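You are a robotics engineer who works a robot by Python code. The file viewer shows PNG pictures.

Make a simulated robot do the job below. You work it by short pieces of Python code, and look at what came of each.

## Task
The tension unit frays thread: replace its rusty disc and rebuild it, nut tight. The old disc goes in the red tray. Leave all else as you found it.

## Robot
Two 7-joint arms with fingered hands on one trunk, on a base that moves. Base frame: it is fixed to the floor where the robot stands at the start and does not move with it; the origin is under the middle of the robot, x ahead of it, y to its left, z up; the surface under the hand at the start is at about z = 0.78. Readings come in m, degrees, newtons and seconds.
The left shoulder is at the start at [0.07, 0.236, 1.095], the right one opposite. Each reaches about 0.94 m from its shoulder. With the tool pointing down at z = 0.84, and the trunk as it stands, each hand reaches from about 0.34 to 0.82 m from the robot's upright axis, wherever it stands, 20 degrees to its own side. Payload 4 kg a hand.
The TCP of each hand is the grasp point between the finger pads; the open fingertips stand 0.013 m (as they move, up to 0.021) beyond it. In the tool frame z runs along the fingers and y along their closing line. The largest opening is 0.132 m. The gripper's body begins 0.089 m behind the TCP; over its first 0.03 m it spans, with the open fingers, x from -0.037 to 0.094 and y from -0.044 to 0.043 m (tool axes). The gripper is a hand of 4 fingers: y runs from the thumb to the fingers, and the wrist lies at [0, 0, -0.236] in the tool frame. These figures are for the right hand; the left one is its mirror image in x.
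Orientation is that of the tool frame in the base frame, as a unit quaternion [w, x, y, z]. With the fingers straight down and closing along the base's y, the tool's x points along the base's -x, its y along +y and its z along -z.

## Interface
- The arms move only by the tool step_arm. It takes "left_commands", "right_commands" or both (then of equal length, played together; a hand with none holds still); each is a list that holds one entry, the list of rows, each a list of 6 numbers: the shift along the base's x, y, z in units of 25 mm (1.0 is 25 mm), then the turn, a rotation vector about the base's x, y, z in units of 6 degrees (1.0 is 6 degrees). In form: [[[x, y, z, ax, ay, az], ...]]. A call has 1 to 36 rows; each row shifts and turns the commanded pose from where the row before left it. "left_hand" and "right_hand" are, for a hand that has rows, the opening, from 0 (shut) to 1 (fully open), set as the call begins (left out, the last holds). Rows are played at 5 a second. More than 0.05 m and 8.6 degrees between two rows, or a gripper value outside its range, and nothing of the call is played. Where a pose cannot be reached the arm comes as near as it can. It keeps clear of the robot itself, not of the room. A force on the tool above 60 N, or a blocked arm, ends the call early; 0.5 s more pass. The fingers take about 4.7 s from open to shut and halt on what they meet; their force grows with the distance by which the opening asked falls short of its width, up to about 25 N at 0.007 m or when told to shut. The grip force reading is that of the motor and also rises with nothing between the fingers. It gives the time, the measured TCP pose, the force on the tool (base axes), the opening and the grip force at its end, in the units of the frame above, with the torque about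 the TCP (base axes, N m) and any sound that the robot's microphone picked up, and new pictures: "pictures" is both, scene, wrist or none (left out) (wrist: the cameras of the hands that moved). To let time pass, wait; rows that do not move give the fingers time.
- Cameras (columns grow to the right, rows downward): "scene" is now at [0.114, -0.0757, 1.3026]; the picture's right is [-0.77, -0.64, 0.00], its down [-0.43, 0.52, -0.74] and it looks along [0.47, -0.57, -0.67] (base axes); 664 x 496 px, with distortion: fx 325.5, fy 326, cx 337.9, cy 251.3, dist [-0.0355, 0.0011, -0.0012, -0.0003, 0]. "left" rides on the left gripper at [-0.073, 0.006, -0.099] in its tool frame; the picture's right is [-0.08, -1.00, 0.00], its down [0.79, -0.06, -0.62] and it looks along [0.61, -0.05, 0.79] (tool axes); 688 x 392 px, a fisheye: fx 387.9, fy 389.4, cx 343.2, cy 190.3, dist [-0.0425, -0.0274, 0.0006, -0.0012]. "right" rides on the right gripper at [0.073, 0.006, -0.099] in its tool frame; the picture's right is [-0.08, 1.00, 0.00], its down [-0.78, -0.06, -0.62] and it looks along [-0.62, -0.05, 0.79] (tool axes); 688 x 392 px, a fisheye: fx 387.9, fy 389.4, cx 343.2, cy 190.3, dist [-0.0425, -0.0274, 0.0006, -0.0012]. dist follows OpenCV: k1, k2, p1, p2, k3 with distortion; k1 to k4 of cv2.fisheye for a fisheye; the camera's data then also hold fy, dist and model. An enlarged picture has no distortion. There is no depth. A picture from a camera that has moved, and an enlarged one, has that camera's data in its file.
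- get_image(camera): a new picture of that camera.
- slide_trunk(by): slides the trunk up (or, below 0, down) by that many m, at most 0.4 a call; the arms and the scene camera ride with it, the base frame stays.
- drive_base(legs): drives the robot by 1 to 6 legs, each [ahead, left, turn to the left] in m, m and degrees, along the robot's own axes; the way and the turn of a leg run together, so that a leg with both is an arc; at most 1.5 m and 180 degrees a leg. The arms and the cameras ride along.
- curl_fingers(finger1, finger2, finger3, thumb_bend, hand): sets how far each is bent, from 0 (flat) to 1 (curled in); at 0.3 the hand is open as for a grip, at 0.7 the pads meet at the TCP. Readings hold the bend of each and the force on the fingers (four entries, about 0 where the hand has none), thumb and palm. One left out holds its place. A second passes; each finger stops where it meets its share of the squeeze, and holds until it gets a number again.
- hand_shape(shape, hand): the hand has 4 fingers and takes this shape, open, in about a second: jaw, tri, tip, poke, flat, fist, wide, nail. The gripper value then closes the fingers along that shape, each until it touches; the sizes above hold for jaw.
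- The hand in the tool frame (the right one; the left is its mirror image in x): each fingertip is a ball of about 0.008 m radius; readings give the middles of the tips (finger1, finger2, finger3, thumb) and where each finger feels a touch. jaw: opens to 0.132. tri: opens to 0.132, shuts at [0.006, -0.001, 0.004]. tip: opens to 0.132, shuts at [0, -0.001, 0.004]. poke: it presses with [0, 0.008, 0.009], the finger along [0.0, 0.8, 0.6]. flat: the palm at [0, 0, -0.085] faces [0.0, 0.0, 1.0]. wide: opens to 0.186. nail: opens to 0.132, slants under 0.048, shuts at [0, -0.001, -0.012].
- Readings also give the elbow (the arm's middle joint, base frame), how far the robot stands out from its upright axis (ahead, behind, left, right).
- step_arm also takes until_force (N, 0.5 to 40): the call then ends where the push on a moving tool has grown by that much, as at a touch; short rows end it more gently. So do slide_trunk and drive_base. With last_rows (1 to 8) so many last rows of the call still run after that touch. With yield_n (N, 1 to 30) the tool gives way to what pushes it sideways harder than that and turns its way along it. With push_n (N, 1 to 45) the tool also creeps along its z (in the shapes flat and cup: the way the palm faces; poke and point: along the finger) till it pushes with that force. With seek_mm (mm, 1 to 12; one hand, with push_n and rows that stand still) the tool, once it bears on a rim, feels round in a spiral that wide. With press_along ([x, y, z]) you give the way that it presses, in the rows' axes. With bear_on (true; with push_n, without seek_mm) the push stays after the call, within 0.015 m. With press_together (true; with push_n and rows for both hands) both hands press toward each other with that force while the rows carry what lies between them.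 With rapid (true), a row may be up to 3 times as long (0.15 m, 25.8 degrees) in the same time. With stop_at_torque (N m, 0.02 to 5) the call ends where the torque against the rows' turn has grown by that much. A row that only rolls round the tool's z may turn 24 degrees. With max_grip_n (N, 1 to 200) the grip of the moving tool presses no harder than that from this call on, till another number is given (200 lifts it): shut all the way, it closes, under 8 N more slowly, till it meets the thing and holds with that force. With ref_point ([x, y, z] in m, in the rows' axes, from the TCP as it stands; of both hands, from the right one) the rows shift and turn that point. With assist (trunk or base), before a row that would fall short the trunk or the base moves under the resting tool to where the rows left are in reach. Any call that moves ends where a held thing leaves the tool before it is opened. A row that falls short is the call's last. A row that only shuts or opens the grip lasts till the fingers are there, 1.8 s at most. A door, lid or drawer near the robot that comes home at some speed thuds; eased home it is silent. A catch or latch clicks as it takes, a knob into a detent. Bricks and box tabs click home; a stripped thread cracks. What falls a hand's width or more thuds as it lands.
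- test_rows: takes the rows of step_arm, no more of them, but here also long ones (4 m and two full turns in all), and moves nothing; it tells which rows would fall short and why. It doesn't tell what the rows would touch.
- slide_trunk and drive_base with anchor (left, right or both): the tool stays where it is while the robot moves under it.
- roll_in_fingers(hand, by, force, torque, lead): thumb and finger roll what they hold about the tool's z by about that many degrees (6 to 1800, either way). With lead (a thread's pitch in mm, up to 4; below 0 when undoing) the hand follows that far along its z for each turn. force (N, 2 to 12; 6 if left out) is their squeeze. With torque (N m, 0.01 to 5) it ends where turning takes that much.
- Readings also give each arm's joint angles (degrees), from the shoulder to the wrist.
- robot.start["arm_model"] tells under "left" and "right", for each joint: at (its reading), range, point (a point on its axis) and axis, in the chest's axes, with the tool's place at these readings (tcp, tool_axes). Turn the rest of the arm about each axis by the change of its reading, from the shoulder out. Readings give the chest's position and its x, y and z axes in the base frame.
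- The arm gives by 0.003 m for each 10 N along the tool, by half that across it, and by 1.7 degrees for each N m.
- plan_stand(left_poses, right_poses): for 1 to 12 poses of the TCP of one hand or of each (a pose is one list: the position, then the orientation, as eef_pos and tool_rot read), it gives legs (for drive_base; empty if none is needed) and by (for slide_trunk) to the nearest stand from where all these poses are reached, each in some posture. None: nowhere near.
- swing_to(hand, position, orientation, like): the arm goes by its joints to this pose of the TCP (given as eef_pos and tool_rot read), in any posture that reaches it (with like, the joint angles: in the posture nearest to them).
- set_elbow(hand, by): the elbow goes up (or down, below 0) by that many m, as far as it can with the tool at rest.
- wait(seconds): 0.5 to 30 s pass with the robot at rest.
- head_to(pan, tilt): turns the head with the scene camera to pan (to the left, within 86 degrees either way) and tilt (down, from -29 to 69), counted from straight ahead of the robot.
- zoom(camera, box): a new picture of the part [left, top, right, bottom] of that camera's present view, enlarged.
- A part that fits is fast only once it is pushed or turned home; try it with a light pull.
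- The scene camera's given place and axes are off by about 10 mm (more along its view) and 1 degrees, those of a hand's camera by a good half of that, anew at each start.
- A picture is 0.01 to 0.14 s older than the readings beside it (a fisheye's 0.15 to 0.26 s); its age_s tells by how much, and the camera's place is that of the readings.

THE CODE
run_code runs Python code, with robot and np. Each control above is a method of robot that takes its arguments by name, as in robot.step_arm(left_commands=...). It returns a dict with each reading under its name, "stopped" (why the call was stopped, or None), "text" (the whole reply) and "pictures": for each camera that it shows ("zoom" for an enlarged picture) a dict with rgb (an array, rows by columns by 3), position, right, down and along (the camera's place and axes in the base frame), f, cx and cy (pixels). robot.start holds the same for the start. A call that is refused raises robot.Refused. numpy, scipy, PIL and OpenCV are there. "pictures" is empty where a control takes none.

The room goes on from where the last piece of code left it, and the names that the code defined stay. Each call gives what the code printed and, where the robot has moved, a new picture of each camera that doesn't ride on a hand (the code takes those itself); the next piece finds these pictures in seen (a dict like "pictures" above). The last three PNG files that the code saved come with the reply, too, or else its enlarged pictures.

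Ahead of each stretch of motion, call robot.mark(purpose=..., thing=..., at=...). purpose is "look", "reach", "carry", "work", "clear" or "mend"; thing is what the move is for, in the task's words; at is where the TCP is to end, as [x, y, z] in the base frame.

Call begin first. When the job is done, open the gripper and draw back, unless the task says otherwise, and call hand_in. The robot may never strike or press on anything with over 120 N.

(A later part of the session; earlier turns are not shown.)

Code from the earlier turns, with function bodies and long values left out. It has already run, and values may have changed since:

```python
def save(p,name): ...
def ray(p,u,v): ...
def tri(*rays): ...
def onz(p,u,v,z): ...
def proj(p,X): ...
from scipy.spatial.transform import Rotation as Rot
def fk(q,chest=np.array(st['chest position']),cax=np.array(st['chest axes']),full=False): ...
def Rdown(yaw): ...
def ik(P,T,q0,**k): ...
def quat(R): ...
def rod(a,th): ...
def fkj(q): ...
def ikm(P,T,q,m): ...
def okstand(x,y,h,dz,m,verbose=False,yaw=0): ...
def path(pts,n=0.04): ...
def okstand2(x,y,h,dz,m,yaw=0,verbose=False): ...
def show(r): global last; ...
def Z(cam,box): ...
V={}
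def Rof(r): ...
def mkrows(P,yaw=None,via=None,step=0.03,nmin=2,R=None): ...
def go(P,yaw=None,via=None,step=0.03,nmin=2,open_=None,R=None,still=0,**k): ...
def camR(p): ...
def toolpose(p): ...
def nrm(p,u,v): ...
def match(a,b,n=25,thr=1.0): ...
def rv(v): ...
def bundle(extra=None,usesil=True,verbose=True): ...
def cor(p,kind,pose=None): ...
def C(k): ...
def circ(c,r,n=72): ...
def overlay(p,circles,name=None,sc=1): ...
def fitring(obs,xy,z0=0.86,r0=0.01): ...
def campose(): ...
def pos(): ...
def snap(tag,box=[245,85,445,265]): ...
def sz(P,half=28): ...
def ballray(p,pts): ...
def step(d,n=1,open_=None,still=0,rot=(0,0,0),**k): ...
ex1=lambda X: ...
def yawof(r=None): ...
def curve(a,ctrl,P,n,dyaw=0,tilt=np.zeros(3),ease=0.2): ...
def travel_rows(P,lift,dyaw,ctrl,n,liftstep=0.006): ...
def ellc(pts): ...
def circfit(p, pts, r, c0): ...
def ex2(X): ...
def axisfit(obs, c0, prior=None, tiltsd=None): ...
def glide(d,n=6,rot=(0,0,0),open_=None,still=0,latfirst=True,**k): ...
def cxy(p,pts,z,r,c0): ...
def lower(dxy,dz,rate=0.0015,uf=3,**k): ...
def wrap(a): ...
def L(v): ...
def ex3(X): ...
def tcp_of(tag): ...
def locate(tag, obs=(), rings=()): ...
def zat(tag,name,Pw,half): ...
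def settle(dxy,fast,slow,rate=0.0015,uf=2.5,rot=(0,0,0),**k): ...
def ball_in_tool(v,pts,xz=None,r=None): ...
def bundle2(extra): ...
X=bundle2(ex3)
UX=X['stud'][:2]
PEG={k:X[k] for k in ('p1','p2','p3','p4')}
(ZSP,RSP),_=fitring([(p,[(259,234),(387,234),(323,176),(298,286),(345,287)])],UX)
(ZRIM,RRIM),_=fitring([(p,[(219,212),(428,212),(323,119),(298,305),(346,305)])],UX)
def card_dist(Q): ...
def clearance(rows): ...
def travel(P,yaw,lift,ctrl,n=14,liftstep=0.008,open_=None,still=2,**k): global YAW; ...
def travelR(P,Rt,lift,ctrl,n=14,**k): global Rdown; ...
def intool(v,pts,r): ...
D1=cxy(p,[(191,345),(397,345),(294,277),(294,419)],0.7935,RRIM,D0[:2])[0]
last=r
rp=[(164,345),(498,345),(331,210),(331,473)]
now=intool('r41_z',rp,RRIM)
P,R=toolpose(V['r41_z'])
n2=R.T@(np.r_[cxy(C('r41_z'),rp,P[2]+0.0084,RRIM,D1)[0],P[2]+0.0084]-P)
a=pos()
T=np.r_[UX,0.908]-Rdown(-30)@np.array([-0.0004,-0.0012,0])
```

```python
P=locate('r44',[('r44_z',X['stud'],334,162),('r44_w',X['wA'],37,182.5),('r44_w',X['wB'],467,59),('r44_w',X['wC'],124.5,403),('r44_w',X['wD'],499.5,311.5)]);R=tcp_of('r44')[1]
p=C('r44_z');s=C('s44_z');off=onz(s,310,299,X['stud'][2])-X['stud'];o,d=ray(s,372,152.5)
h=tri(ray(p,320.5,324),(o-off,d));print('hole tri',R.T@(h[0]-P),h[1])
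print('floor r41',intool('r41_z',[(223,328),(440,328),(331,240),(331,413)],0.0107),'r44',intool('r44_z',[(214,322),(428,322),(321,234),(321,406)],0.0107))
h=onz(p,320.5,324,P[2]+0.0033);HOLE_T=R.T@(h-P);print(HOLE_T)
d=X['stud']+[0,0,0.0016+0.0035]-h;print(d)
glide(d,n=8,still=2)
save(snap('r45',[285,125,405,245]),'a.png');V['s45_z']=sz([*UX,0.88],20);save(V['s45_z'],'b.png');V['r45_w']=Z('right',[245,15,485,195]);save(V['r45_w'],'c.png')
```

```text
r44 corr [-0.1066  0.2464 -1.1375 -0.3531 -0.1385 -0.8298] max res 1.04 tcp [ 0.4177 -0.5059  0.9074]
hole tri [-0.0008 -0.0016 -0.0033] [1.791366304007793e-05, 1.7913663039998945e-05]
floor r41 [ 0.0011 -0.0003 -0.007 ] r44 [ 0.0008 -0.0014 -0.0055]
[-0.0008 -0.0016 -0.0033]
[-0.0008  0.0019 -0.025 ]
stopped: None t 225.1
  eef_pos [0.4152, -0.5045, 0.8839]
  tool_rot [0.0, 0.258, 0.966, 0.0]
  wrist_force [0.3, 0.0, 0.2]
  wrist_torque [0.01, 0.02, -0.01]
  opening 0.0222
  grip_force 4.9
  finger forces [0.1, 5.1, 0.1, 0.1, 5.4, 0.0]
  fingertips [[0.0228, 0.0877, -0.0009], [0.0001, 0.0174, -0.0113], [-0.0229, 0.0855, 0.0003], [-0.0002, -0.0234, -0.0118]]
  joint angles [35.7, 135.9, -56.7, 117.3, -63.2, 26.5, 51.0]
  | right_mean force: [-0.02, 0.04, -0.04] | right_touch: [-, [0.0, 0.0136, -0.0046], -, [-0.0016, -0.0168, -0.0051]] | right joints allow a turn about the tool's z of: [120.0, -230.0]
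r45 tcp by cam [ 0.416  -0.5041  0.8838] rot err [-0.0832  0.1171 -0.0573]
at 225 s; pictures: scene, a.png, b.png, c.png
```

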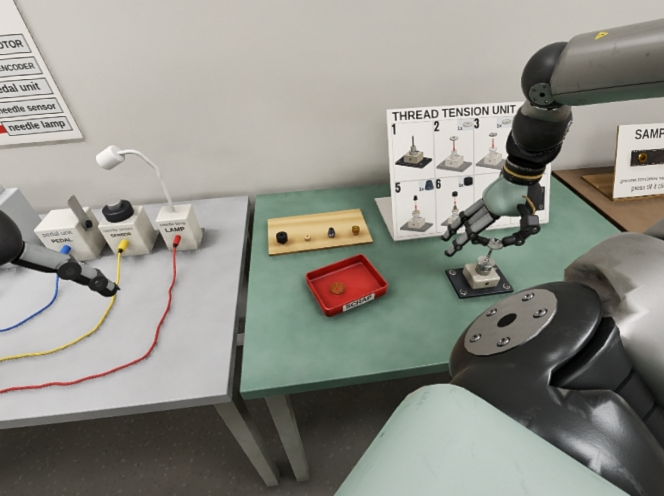

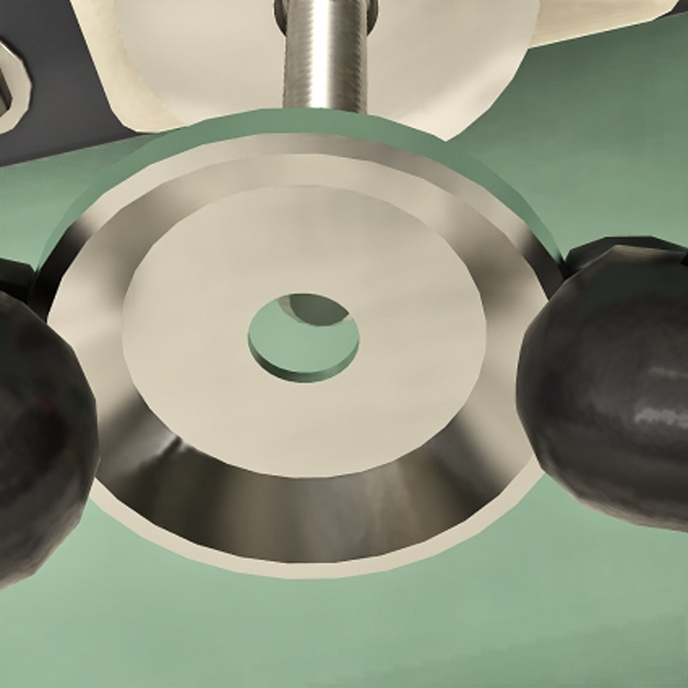

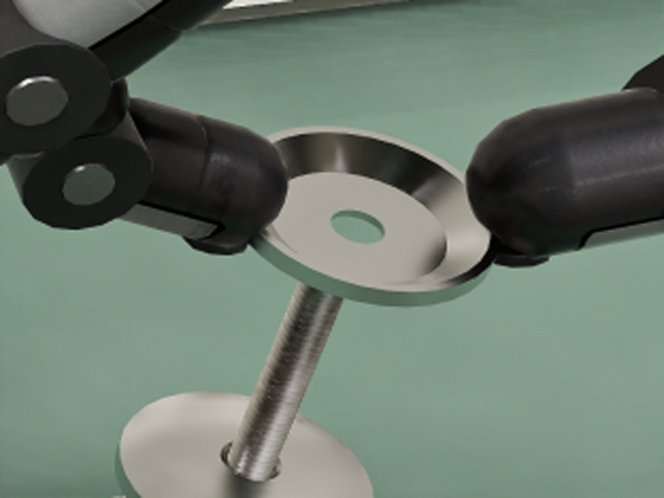

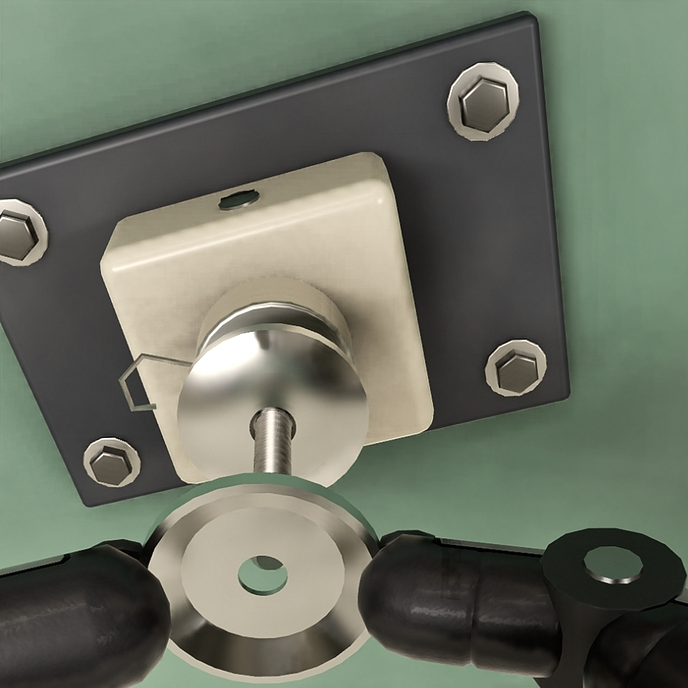

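```python
P=locate('r45',[('r45_z',X['stud'],321,299),('r45_w',X['wB'],483.5,101),('r45_w',X['wC'],112,463.5),('r45_w',X['wD'],516,367)]);R=tcp_of('r45')[1]
h=onz(C('r45_z'),303.5,338,P[2]+0.0033);stp=onz(C('r45_z'),321,299,X['stud'][2]);d=stp-h;print(d,R.T@d)
assert np.linalg.norm(d[:2])<0.003
glide([d[0]*0.85,d[1]*0.85,d[2]+0.0022],n=5,still=2)
save(snap('r46',[285,125,405,245]),'a.png');V['s46_z']=sz([*UX,0.88],20);save(V['s46_z'],'b.png');V['r46_w']=Z('right',[245,15,485,195]);save(V['r46_w'],'c.png')
```

```text
r45 corr [ 1.1391  1.0147 -1.59   -0.477  -0.0736 -0.9125] max res 1.4 tcp [ 0.4154 -0.5041  0.8828]
[ 0.0015  0.0001 -0.0056] [-0.0012  0.0009  0.0056]
stopped: None t 226.6
  eef_pos [0.417, -0.5025, 0.8801]
  tool_rot [0.0, 0.258, 0.966, 0.0]
  wrist_force [0.4, 0.1, -0.4]
  wrist_torque [-0.01, 0.03, 0.0]
  opening 0.0222
  grip_force 4.7
  finger forces [0.1, 5.2, 0.1, 0.1, 5.5, 0.0]
  fingertips [[0.0228, 0.0877, -0.0009], [0.0001, 0.0174, -0.0113], [-0.0229, 0.0855, 0.0003], [-0.0002, -0.0234, -0.0118]]
  joint angles [35.7, 135.4, -57.0, 117.2, -62.9, 26.0, 51.2]
  | right_mean force: [0.13, -0.31, -0.09] | right_touch: [-, [-0.0006, 0.0141, -0.0056], -, [-0.0007, -0.0175, -0.0049]] | right joints allow a turn about the tool's z of: [120.0, -230.0]
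r46 tcp by cam [ 0.4176 -0.5035  0.8794] rot err [ 0.0503  0.1635 -0.0897]
at 227 s; pictures: scene, a.png, b.png, c.png
```

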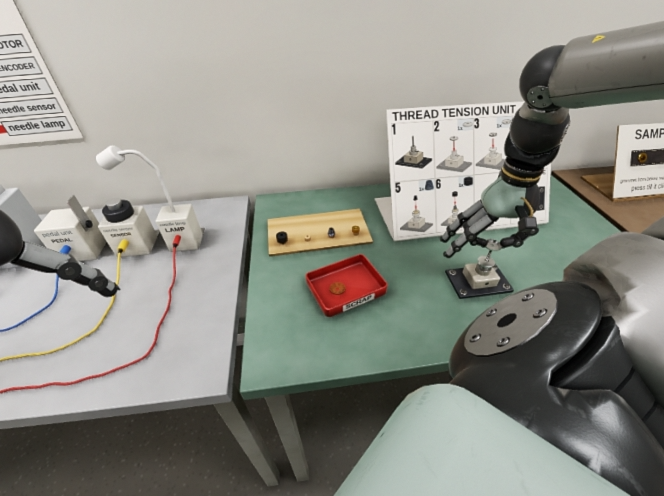

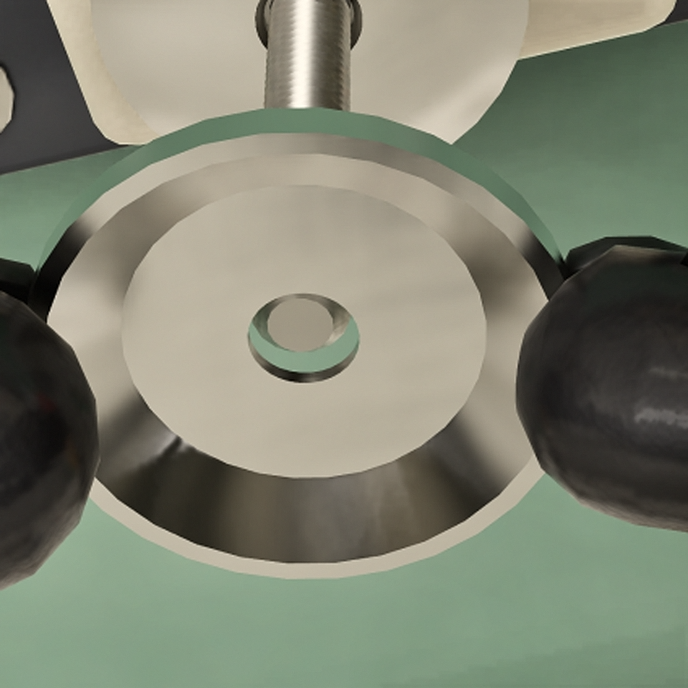

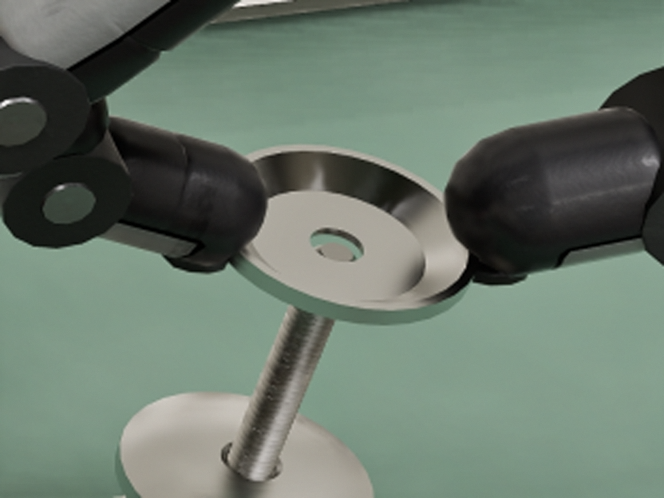

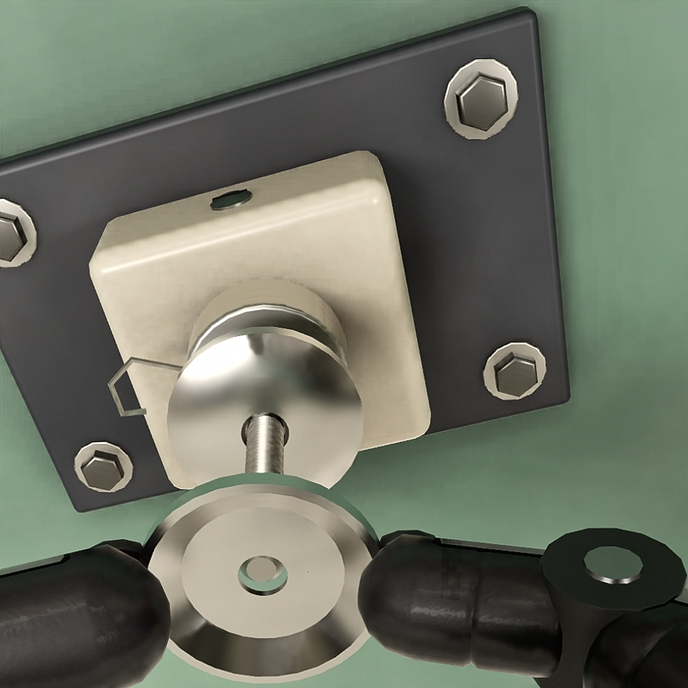

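```python
step([-0.0002,-0.0003,-0.012],n=6,yield_n=1.5,until_force=3)
save(snap('r47',[265,120,425,280]),'a.png');save(sz([*UX,0.87],22),'b.png')
```

```text
stopped: None t 228.1
  eef_pos [0.4191, -0.5028, 0.8668]
  tool_rot [0.0, 0.258, 0.966, 0.0]
  wrist_force [-0.9, 0.3, 0.6]
  wrist_torque [-0.04, 0.03, 0.02]
  opening 0.0222
  grip_force 4.7
  finger forces [0.0, 5.1, 0.1, 0.0, 5.5, 0.0]
  fingertips [[0.0228, 0.0877, -0.0009], [0.0001, 0.0174, -0.0113], [-0.0229, 0.0855, 0.0003], [-0.0002, -0.0234, -0.0118]]
  joint angles [35.9, 134.3, -58.5, 117.4, -61.9, 24.5, 51.5]
  | right_touch: [-, [0.0001, 0.0141, -0.005], -, [-0.0013, -0.0167, -0.0051]] | right joints allow a turn about the tool's z of: [120.0, -230.0]
r47 tcp by cam [ 0.4176 -0.505   0.8669] rot err [-0.0269  0.114  -0.0006]
at 228 s; pictures: scene, a.png, b.png
```

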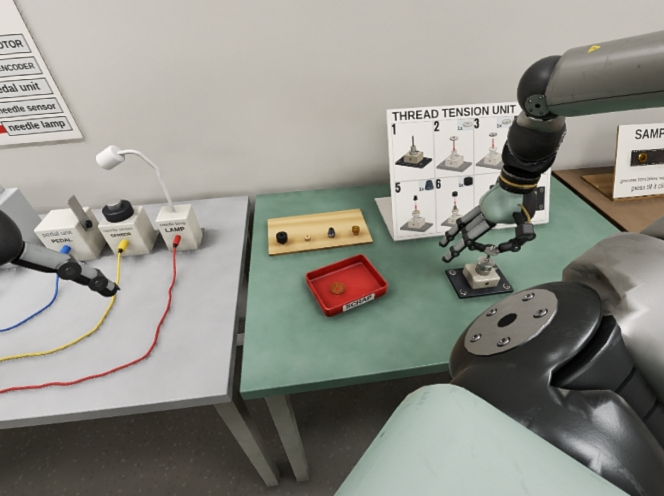

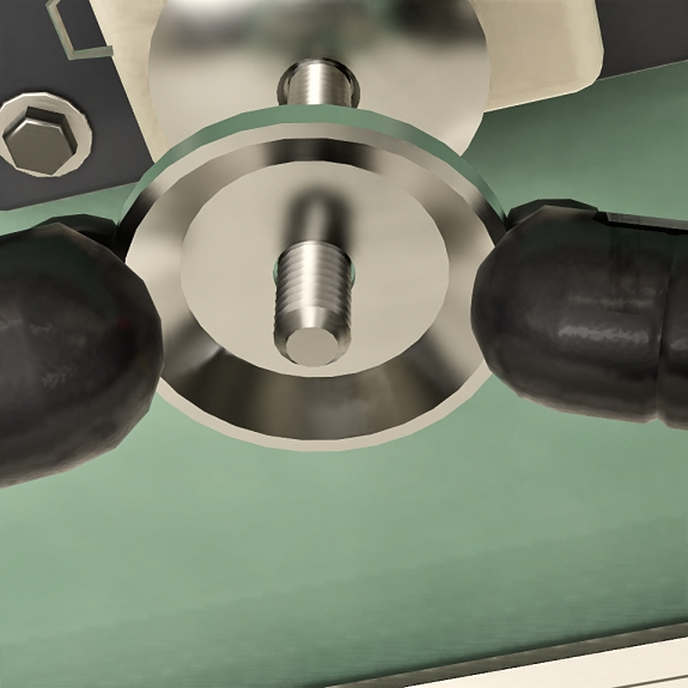

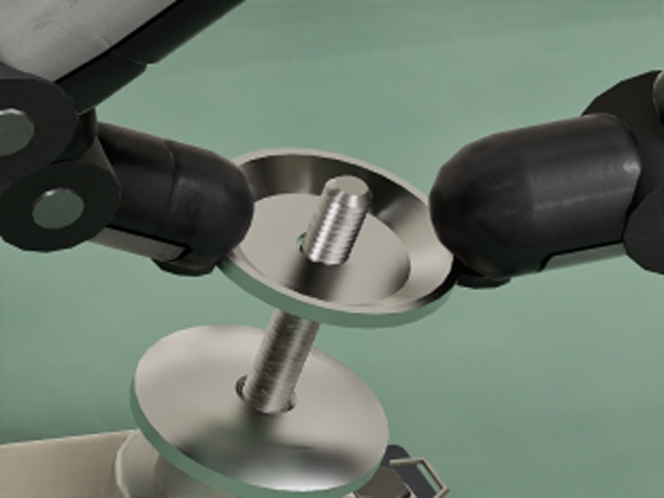

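```python
settle([0,0],0.02,0.0085,uf=2.5,yield_n=1.5)
save(snap('r48',[265,120,425,280]),'a.png');save(sz([*UX,0.856],22),'b.png')
```

```text
stopped: stopped in row 11 (right hand): the force on the tool changed by as much as was asked; the commanded pose now lies on the row's line, as far along as the tool got t 230.7
  eef_pos [0.4186, -0.5032, 0.8427]
  tool_rot [0.001, 0.259, 0.966, 0.0]
  wrist_force [-0.2, -0.9, 0.5]
  wrist_torque [0.02, 0.02, 0.0]
  opening 0.0223
  grip_force 4.9
  finger forces [0.0, 6.0, 0.0, 0.0, 6.6, 0.0]
  fingertips [[0.0228, 0.0877, -0.0009], [0.0001, 0.0174, -0.0113], [-0.0229, 0.0855, 0.0003], [-0.0002, -0.0234, -0.0118]]
  joint angles [36.3, 132.1, -61.7, 117.6, -59.8, 21.3, 52.0]
  | right_touch: [-, [-0.0001, 0.0135, -0.0045], -, [-0.0013, -0.0173, -0.0044]] | right joints allow a turn about the tool's z of: [120.0, -230.0] | stopped in row 11 (right hand): the force on the tool changed by as much as was asked; the commanded pose now lies on the row's line, as far along as the tool got
r48 tcp by cam [ 0.4178 -0.5035  0.8417] rot err [-0.0537  0.1539  0.0063]
at 231 s; pictures: scene, a.png, b.png
```

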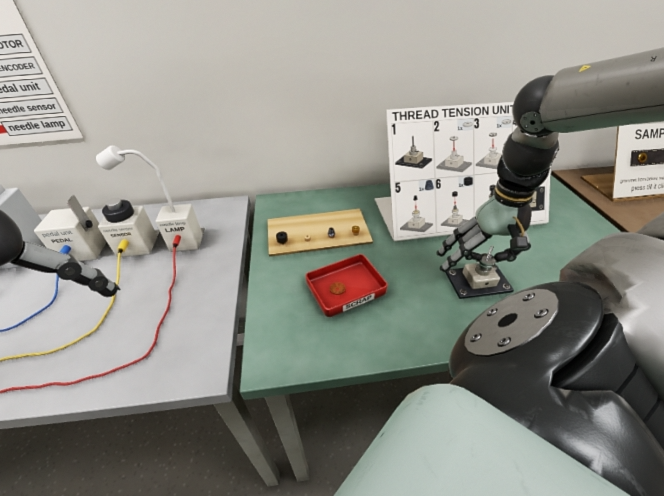

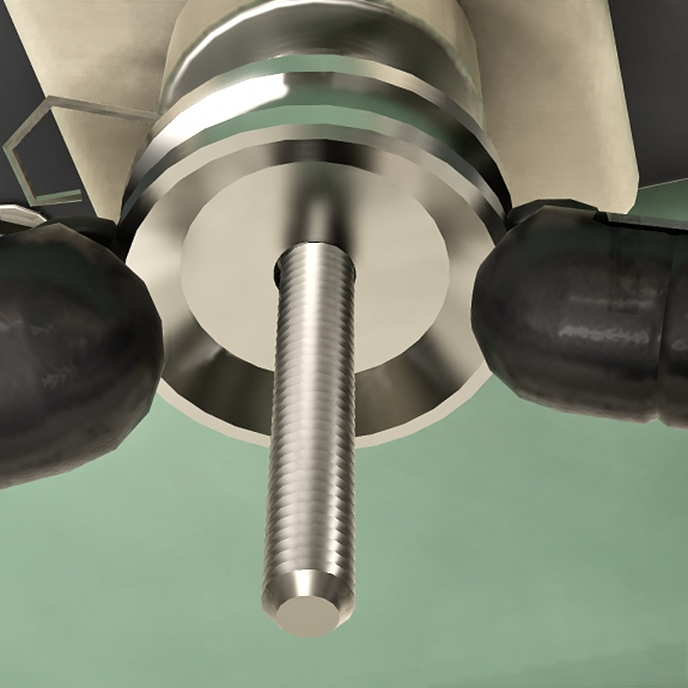

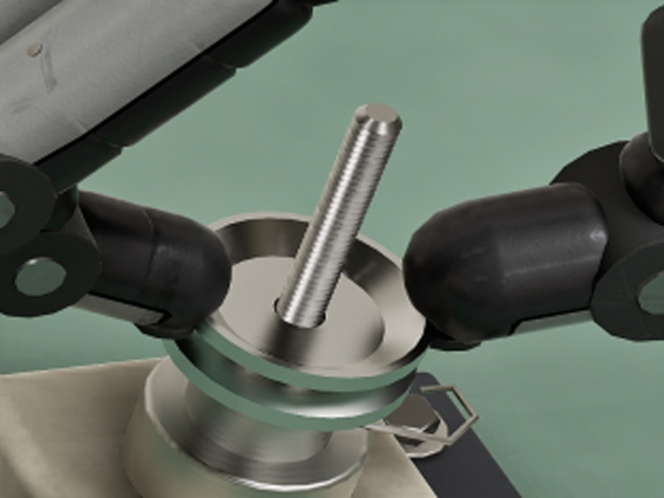

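```python
robot.mark(purpose='clear',thing='new disc',at=L([*UX,0.895]))
step([0,0,0],open_=0.04,still=1)
assert last['right_opening']>0.036
save(sz([*UX,0.856],22),'c.png')
robot.mark(purpose='reach',thing='spacer',at=L([*PEG['p4'][:2],0.80]))
a=pos();T=np.r_[PEG['p4'][:2],0.832]
travel(T,30,0.05,[a+[0.02,0.05,0.085],T+[-0.14,0.095,0.05]],n=15,liftstep=0.0125,still=2)
save(snap('r49',[265,80,425,240]),'a.png');V['s49_z']=sz(PEG['p4']+[0,0.005,0.015],24);save(V['s49_z'],'b.png')
```

```text
stopped: None t 232.6
  eef_pos [0.4187, -0.5031, 0.8425]
  tool_rot [-0.001, 0.258, 0.966, -0.001]
  wrist_force [-0.9, 0.3, 0.1]
  wrist_torque [-0.02, -0.01, 0.03]
  opening 0.0392
  grip_force 0.0
  finger forces [0.0, 0.0, 0.1, 0.0, 0.0, 0.1]
  fingertips [[0.0235, 0.1002, -0.0094], [0.0003, 0.0277, -0.0121], [-0.0235, 0.1024, -0.0124], [0.0003, -0.0295, -0.0125]]
  joint angles [36.3, 132.1, -61.7, 117.6, -59.7, 21.3, 52.0]
  | right_mean force: [-0.02, -0.04, 0.38] | right joints allow a turn about the tool's z of: [120.0, -230.0]
card clearance 0.033
stopped: None t 237.2
  eef_pos [0.6726, -0.3502, 0.8298]
  tool_rot [-0.002, -0.259, 0.966, 0.003]
  wrist_force [-1.1, 0.4, 0.0]
  wrist_torque [0.0, -0.01, 0.0]
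  opening 0.0392
  grip_force 0.1
  finger forces [0.0, 0.0, 0.1, 0.0, 0.0, 0.1]
  fingertips [[0.0228, 0.101, -0.0102], [0.0003, 0.0277, -0.0121], [-0.0235, 0.1024, -0.0124], [0.0003, -0.0295, -0.0125]]
  joint angles [-34.9, 130.6, 1.7, 86.0, -50.9, 34.9, 14.3]
  | right_mean force: [-0.13, -0.12, -0.25] | right joints allow a turn about the tool's z of: [170.0, -200.0]
r49 tcp by cam [ 0.6734 -0.3499  0.8317] rot err [ 0.1294  0.2678 -0.0695]
at 237 s; pictures: scene, c.png, a.png, b.png
```

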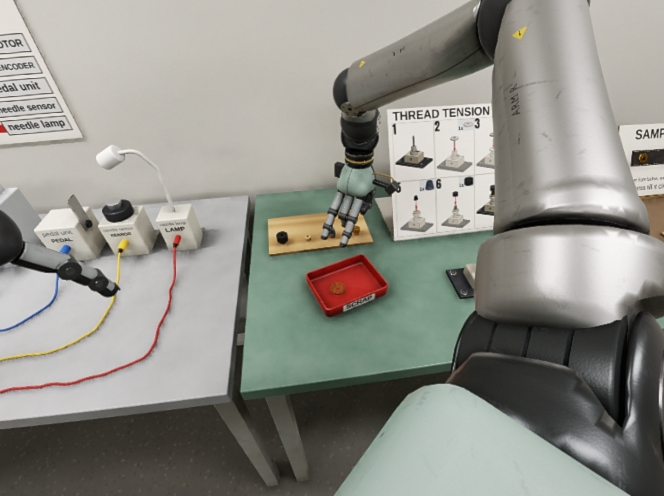

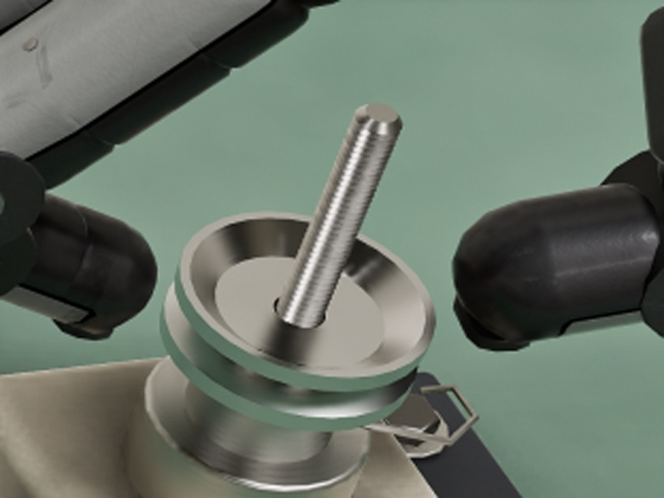

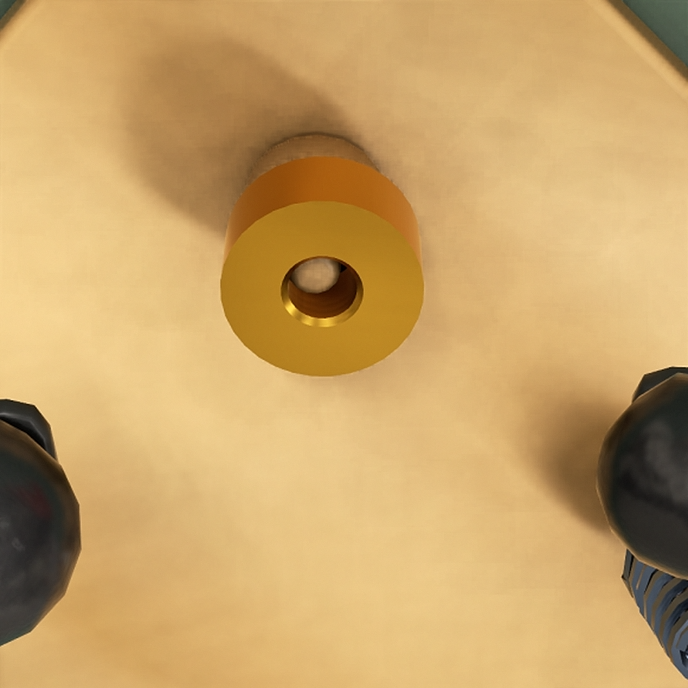

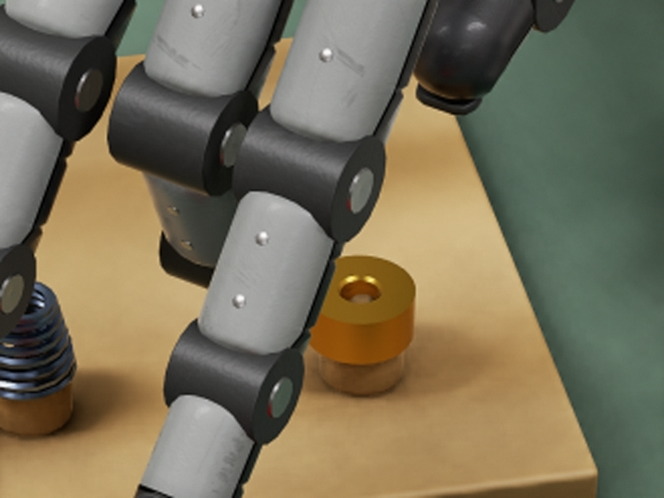

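```python
p=C('r49_z');s=C('s49_z');P,R=toolpose(V['r49_z']);rp=[(220,290),(424,290),(322,201),(322,377)]
c1=circfit(p,rp,RSP,PEG['p4'])[0];c2=tri(ray(p,321.5,291.5),ray(s,360,288))[0];print(c1,c2,onz(p,321.5,291.5,0.8065))
c=onz(p,321.5,291.5,(c1[2]+c2[2]+0.8065)/3)
glide(c-Rdown(27)@np.array([0,-0.001,-0.007])-P,n=7,still=1,open_=0.026,rot=Rot.from_matrix(Rdown(27)@R.T).as_rotvec(degrees=True));YAW=27
save(snap('r50',[265,120,425,280]),'a.png');V['s50_z']=sz(PEG['p4']+[0,0.005,0.015],24);save(V['s50_z'],'b.png')
```

```text
[ 0.6755 -0.3503  0.8085] [ 0.676  -0.3502  0.8063] [ 0.6766 -0.3498  0.8065]
stopped: None t 239.3
  eef_pos [0.6762, -0.3487, 0.8018]
  tool_rot [0.004, -0.233, 0.972, 0.0]
  wrist_force [0.1, 0.4, -0.5]
  wrist_torque [-0.02, -0.01, 0.04]
  opening 0.0269
  grip_force 0.1
  finger forces [0.1, 0.0, 0.1, 0.0, 0.0, 0.0]
  fingertips [[0.0231, 0.0996, -0.0085], [-0.0005, 0.0208, -0.0109], [-0.0228, 0.1032, -0.0132], [0.0004, -0.0221, -0.013]]
  joint angles [-39.0, 128.9, 3.6, 85.6, -48.8, 31.6, 18.2]
  | right joints allow a turn about the tool's z of: [170.0, -210.0]
r50 tcp by cam [ 0.6763 -0.351   0.8002] rot err [-0.1333 -0.3683 -0.1427]
at 239 s; pictures: scene, a.png, b.png
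```

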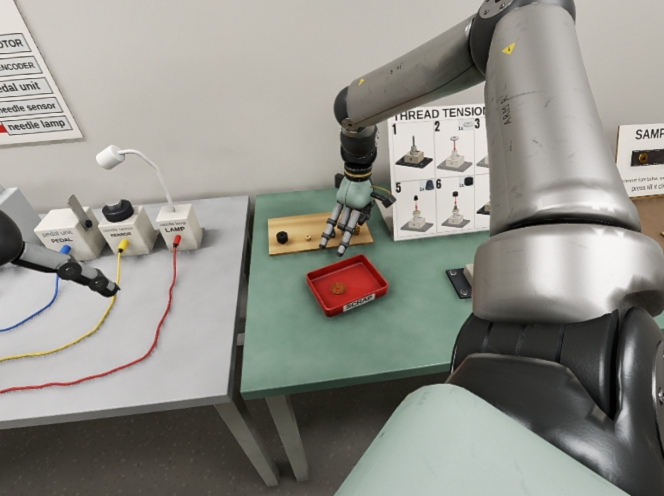

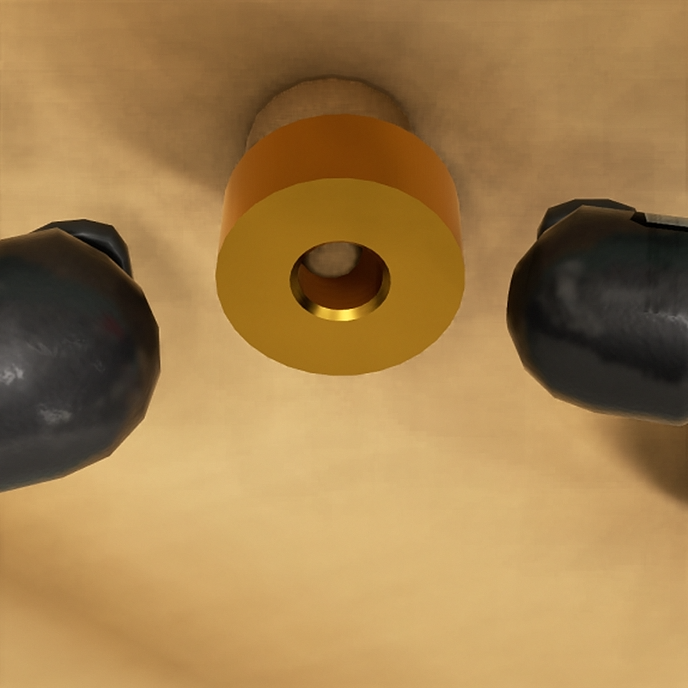

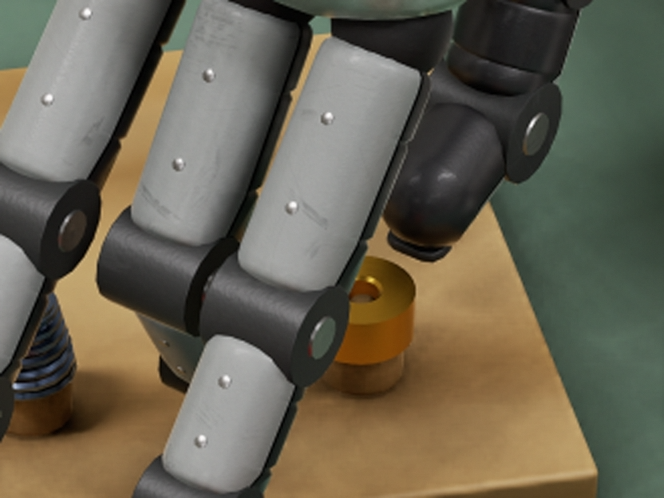

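```python
rp=[(215,278),(465,278),(340,178),(340,376)];now=intool('r50_z',rp,RSP);print(now,'r20',intool('r20_z',[(189,295),(440,295),(315,202),(268,393),(355,396)],RSP),'r19',intool('r19_z',[(251,245),(494,245),(372,152),(330,339),(418,339)],RSP))
P,R=toolpose(V['r50_z']);n2=R.T@(onz(C('r50_z'),340,281,0.8067)-P);print(n2)
d=R@(n2-np.array([0,-0.0008,-0.0072]));print(d)
assert np.linalg.norm(d)<0.0025
step(d*0.8,n=2)
step([0,0,0],n=1,open_=0,still=2,max_grip_n=6)
save(snap('r51',[265,120,425,280]),'a.png');save(sz(PEG['p4']+[0,0.005,0.015],24),'b.png')
```

```text
[ 0.0015  0.0006 -0.0074] r20 [ 0.0008 -0.0014 -0.0096] r19 [ 0.0005  0.0031 -0.0026]
[ 0.0008  0.0005 -0.0065]
[-0.0014  0.0008 -0.0007]
stopped: None t 240.0
  eef_pos [0.6755, -0.3494, 0.7998]
  tool_rot [0.004, -0.233, 0.972, 0.0]
  wrist_force [-0.9, 0.3, 0.9]
  wrist_torque [0.04, -0.05, 0.0]
  opening 0.0269
  grip_force 0.1
  finger forces [0.0, 0.1, 0.1, 0.0, 0.0, 0.0]
  fingertips [[0.0218, 0.1035, -0.0123], [-0.0005, 0.0208, -0.0109], [-0.0228, 0.1032, -0.0132], [0.0004, -0.0221, -0.013]]
  joint angles [-39.1, 128.8, 3.6, 85.8, -48.7, 31.4, 18.3]
  | right joints allow a turn about the tool's z of: [170.0, -210.0]
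stopped: None t 241.9
  eef_pos [0.6765, -0.3499, 0.8005]
  tool_rot [0.004, -0.233, 0.972, 0.0]
  wrist_force [-0.5, 0.1, 2.6]
  wrist_torque [-0.02, -0.01, -0.01]
  opening 0.012
  grip_force 5.5
  finger forces [0.0, 4.6, 0.0, 0.0, 3.9, 0.0]
  fingertips [[0.0231, 0.09, -0.0017], [-0.0009, 0.0117, -0.0116], [-0.0235, 0.0868, -0.0007], [-0.0002, -0.0182, -0.0129]]
  joint angles [-39.1, 128.8, 3.6, 85.8, -48.7, 31.5, 18.3]
  | right_mean force: [-0.18, 0.15, 0.94] | right_touch: [-, [-0.0005, 0.0068, -0.0055], -, [-0.0004, -0.011, -0.0059]] | right joints allow a turn about the tool's z of: [170.0, -210.0]
r51 tcp by cam [ 0.6772 -0.3487  0.7982] rot err [-0.0785 -0.3976 -0.1375]
at 242 s; pictures: scene, a.png, b.png
```

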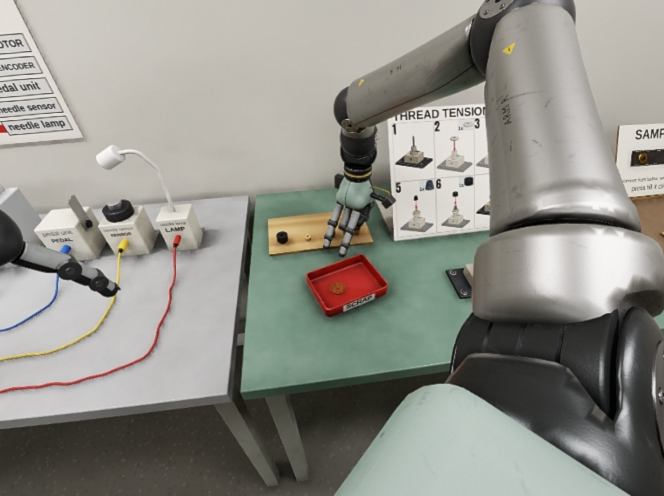

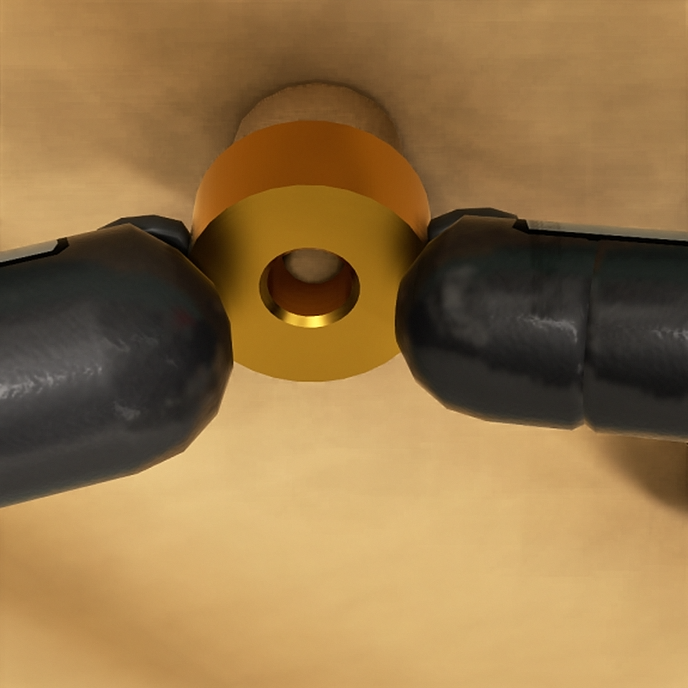

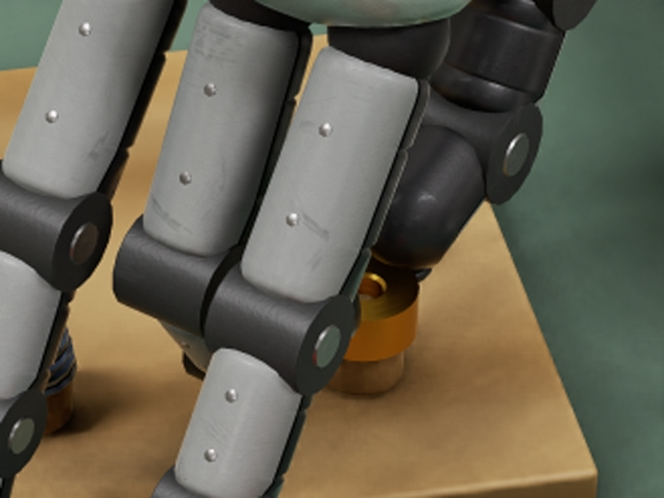

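```python
robot.mark(purpose='carry',thing='spacer',at=L([*UX,0.847]))
step([0,0,0.016],n=4)
assert last['stopped'] is None and 0.009<last['right_opening']<0.014 and last['right_finger forces'][1]>3
a=pos();T=np.r_[UX,0.905]-Rdown(-30)@np.array([-0.0002,-0.0015,0])
travel(T,-30,0.016,[a+[-0.12,0.085,0.08],[*(UX+[0.02,0.06]),0.935]],n=20,still=3)
save(snap('r52',[265,100,425,260]),'a.png');V['r52_w']=Z('right',[245,15,485,195]);save(V['r52_w'],'b.png');V['s52_z']=sz([*UX,0.89],24);save(V['s52_z'],'c.png')
```

```text
stopped: None t 243.2
  eef_pos [0.6749, -0.3483, 0.8166]
  tool_rot [0.004, -0.233, 0.972, 0.0]
  wrist_force [-0.7, -0.9, 0.0]
  wrist_torque [-0.05, 0.01, -0.03]
  opening 0.0109
  grip_force 6.4
  finger forces [0.0, 5.4, 0.0, 0.1, 5.4, 0.0]
  fingertips [[0.023, 0.0784, 0.0035], [-0.0009, 0.0117, -0.0116], [-0.0235, 0.0812, 0.0035], [-0.0002, -0.0171, -0.0122]]
  joint angles [-36.7, 129.5, 2.9, 86.0, -50.3, 32.7, 17.7]
  | right_touch: [-, [0.0007, 0.0072, -0.0038], -, [0.0016, -0.0111, -0.0036]] | right joints allow a turn about the tool's z of: [170.0, -210.0]
card clearance 0.031
stopped: None t 248.3
  eef_pos [0.4165, -0.5042, 0.9058]
  tool_rot [0.001, 0.257, 0.966, -0.001]
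  wrist_force [0.5, -0.1, 0.0]
  wrist_torque [0.01, -0.03, -0.01]
  opening 0.0109
  grip_force 5.9
  finger forces [0.1, 5.4, 0.1, 0.0, 5.3, 0.0]
  fingertips [[0.023, 0.0784, 0.0035], [-0.0009, 0.0117, -0.0116], [-0.0235, 0.0812, 0.0035], [-0.0002, -0.0171, -0.0122]]
  joint angles [36.9, 136.7, -53.8, 116.3, -67.1, 28.6, 49.4]
  | right_mean force: [-0.21, -0.02, -0.38] | right_touch: [-, [0.0017, 0.0074, -0.0039], -, [0.0002, -0.0114, -0.0032]] | right joints allow a turn about the tool's z of: [120.0, -220.0]
r52 tcp by cam [ 0.4169 -0.5044  0.9045] rot err [-0.0665 -0.1411  0.1876]
at 248 s; pictures: scene, a.png, b.png, c.png
```

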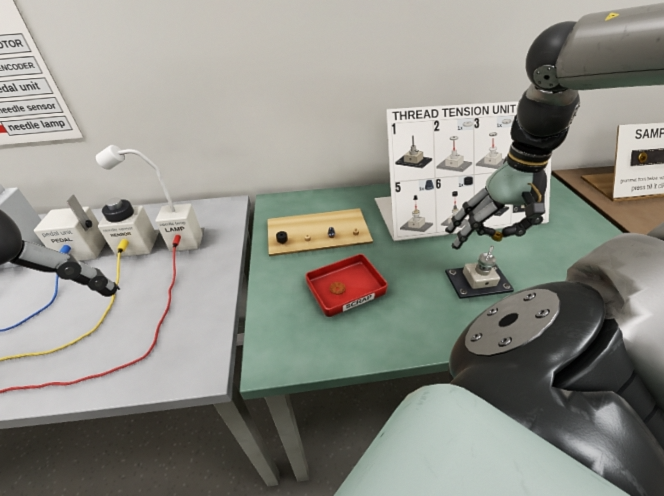

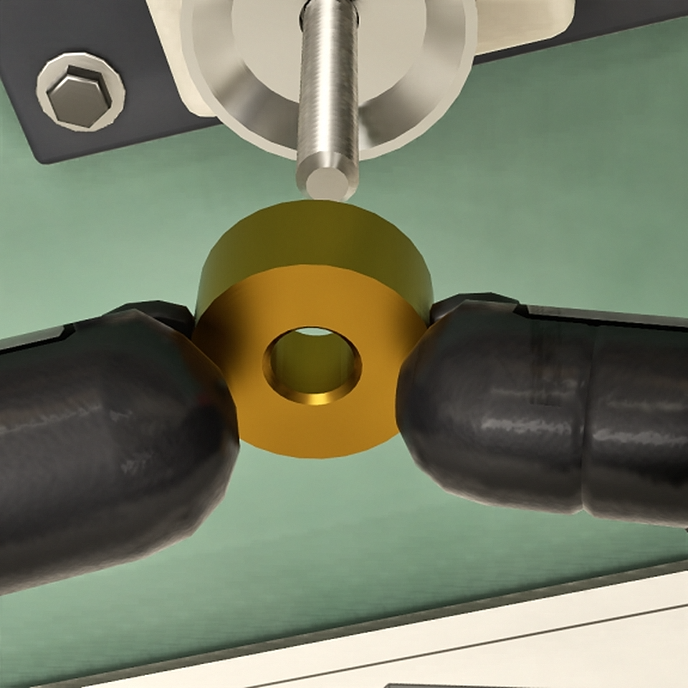

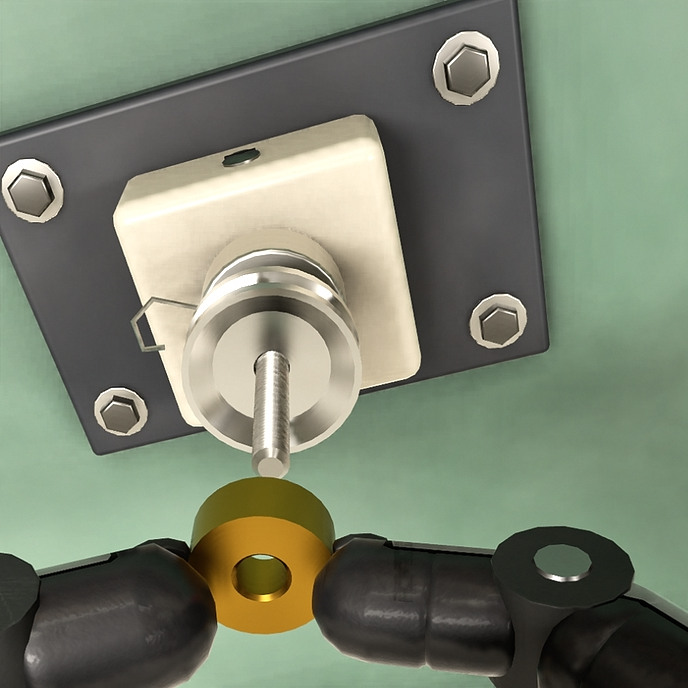

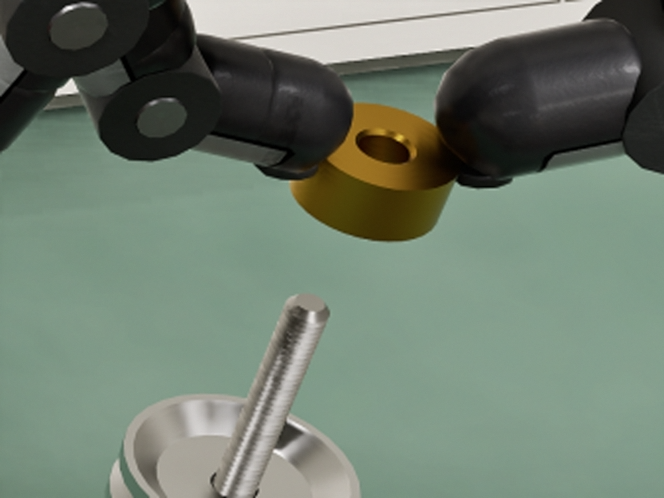

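```python
P=locate('r52',[('r52_z',X['stud'],327,185),('r52_w',X['wA'],32.5,190.5),('r52_w',X['wB'],466,68),('r52_w',X['wC'],121,411.5),('r52_w',X['wD'],498,321.5)]);R=tcp_of('r52')[1]
p=C('r52_z');s=C('s52_z');off=onz(s,308,302,X['stud'][2])-X['stud'];o,d=ray(s,386.5,146.5)
h=tri(ray(p,312,366),(o-off,d));print('hole tri',R.T@(h[0]-P),h[1])
sptop=[(314,264),(262,275),(222,299),(367,275),(407,300),(239,439),(275,453),(318,459),(362,450),(400,430)];spbot=[(316,199),(260,211),(217,242),(370,210),(410,238)];sphole=[(262,366),(362,366),(312,326),(312,406)]
c,n=axisfit([(p,0,RSP,sptop,1e-4),(p,0,0.0038,sphole,1e-4),(p,0.0095,RSP,spbot,1e-4)],P,tiltsd=2);print('top in tool',R.T@(c-P),R.T@n)
top=onz(p,312,366,(c[2]+h[0][2])/2);SP_T=R.T@(top-0.0095*n-P);print(SP_T)
d=X['stud']+[0,0,0.002]-(P+R@SP_T);print(d)
glide(d,n=7,still=2)
save(snap('r53',[265,100,425,260]),'a.png');V['r53_w']=Z('right',[245,15,485,195]);save(V['r53_w'],'b.png');V['s53_z']=sz([*UX,0.89],24);save(V['s53_z'],'c.png')
```

```text
r52 corr [-0.1926  0.4147 -1.2384 -0.0769 -0.337   0.0147] max res 0.83 tcp [ 0.4168 -0.5048  0.9045]
hole tri [ 0.0013 -0.0017 -0.0063] [0.00012836377925707094, 0.00012836377925692956]
top [ 0.4157 -0.506   0.9098] tilt deg [0.7301 0.1748] rms 1.17 sd [0.16 0.12 0.28 0.39 0.45]
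top in tool [ 0.0003 -0.0016 -0.0053] [-0.012   0.0088 -0.9999]
[ 0.0009 -0.0018  0.0037]
[ 0.0016  0.0001 -0.0183]
stopped: None t 250.3
  eef_pos [0.4203, -0.5037, 0.8864]
  tool_rot [0.002, 0.256, 0.967, 0.0]
  wrist_force [0.4, 0.2, -0.2]
  wrist_torque [0.02, 0.0, -0.02]
  opening 0.0109
  grip_force 5.5
  finger forces [0.1, 5.3, 0.0, 0.0, 5.3, 0.1]
  fingertips [[0.023, 0.0784, 0.0035], [-0.0009, 0.0117, -0.0116], [-0.0235, 0.0812, 0.0035], [-0.0002, -0.0171, -0.0122]]
  joint angles [37.3, 134.8, -56.0, 116.7, -65.5, 26.1, 50.2]
  | right_mean force: [-0.21, -0.38, -0.14] | right_touch: [-, [-0.0002, 0.0072, -0.0039], -, [0.0004, -0.0108, -0.0034]] | right joints allow a turn about the tool's z of: [120.0, -230.0]
r53 tcp by cam [ 0.4209 -0.5041  0.8857] rot err [-0.0992 -0.1016  0.1336]
at 250 s; pictures: scene, a.png, b.png, c.png
```

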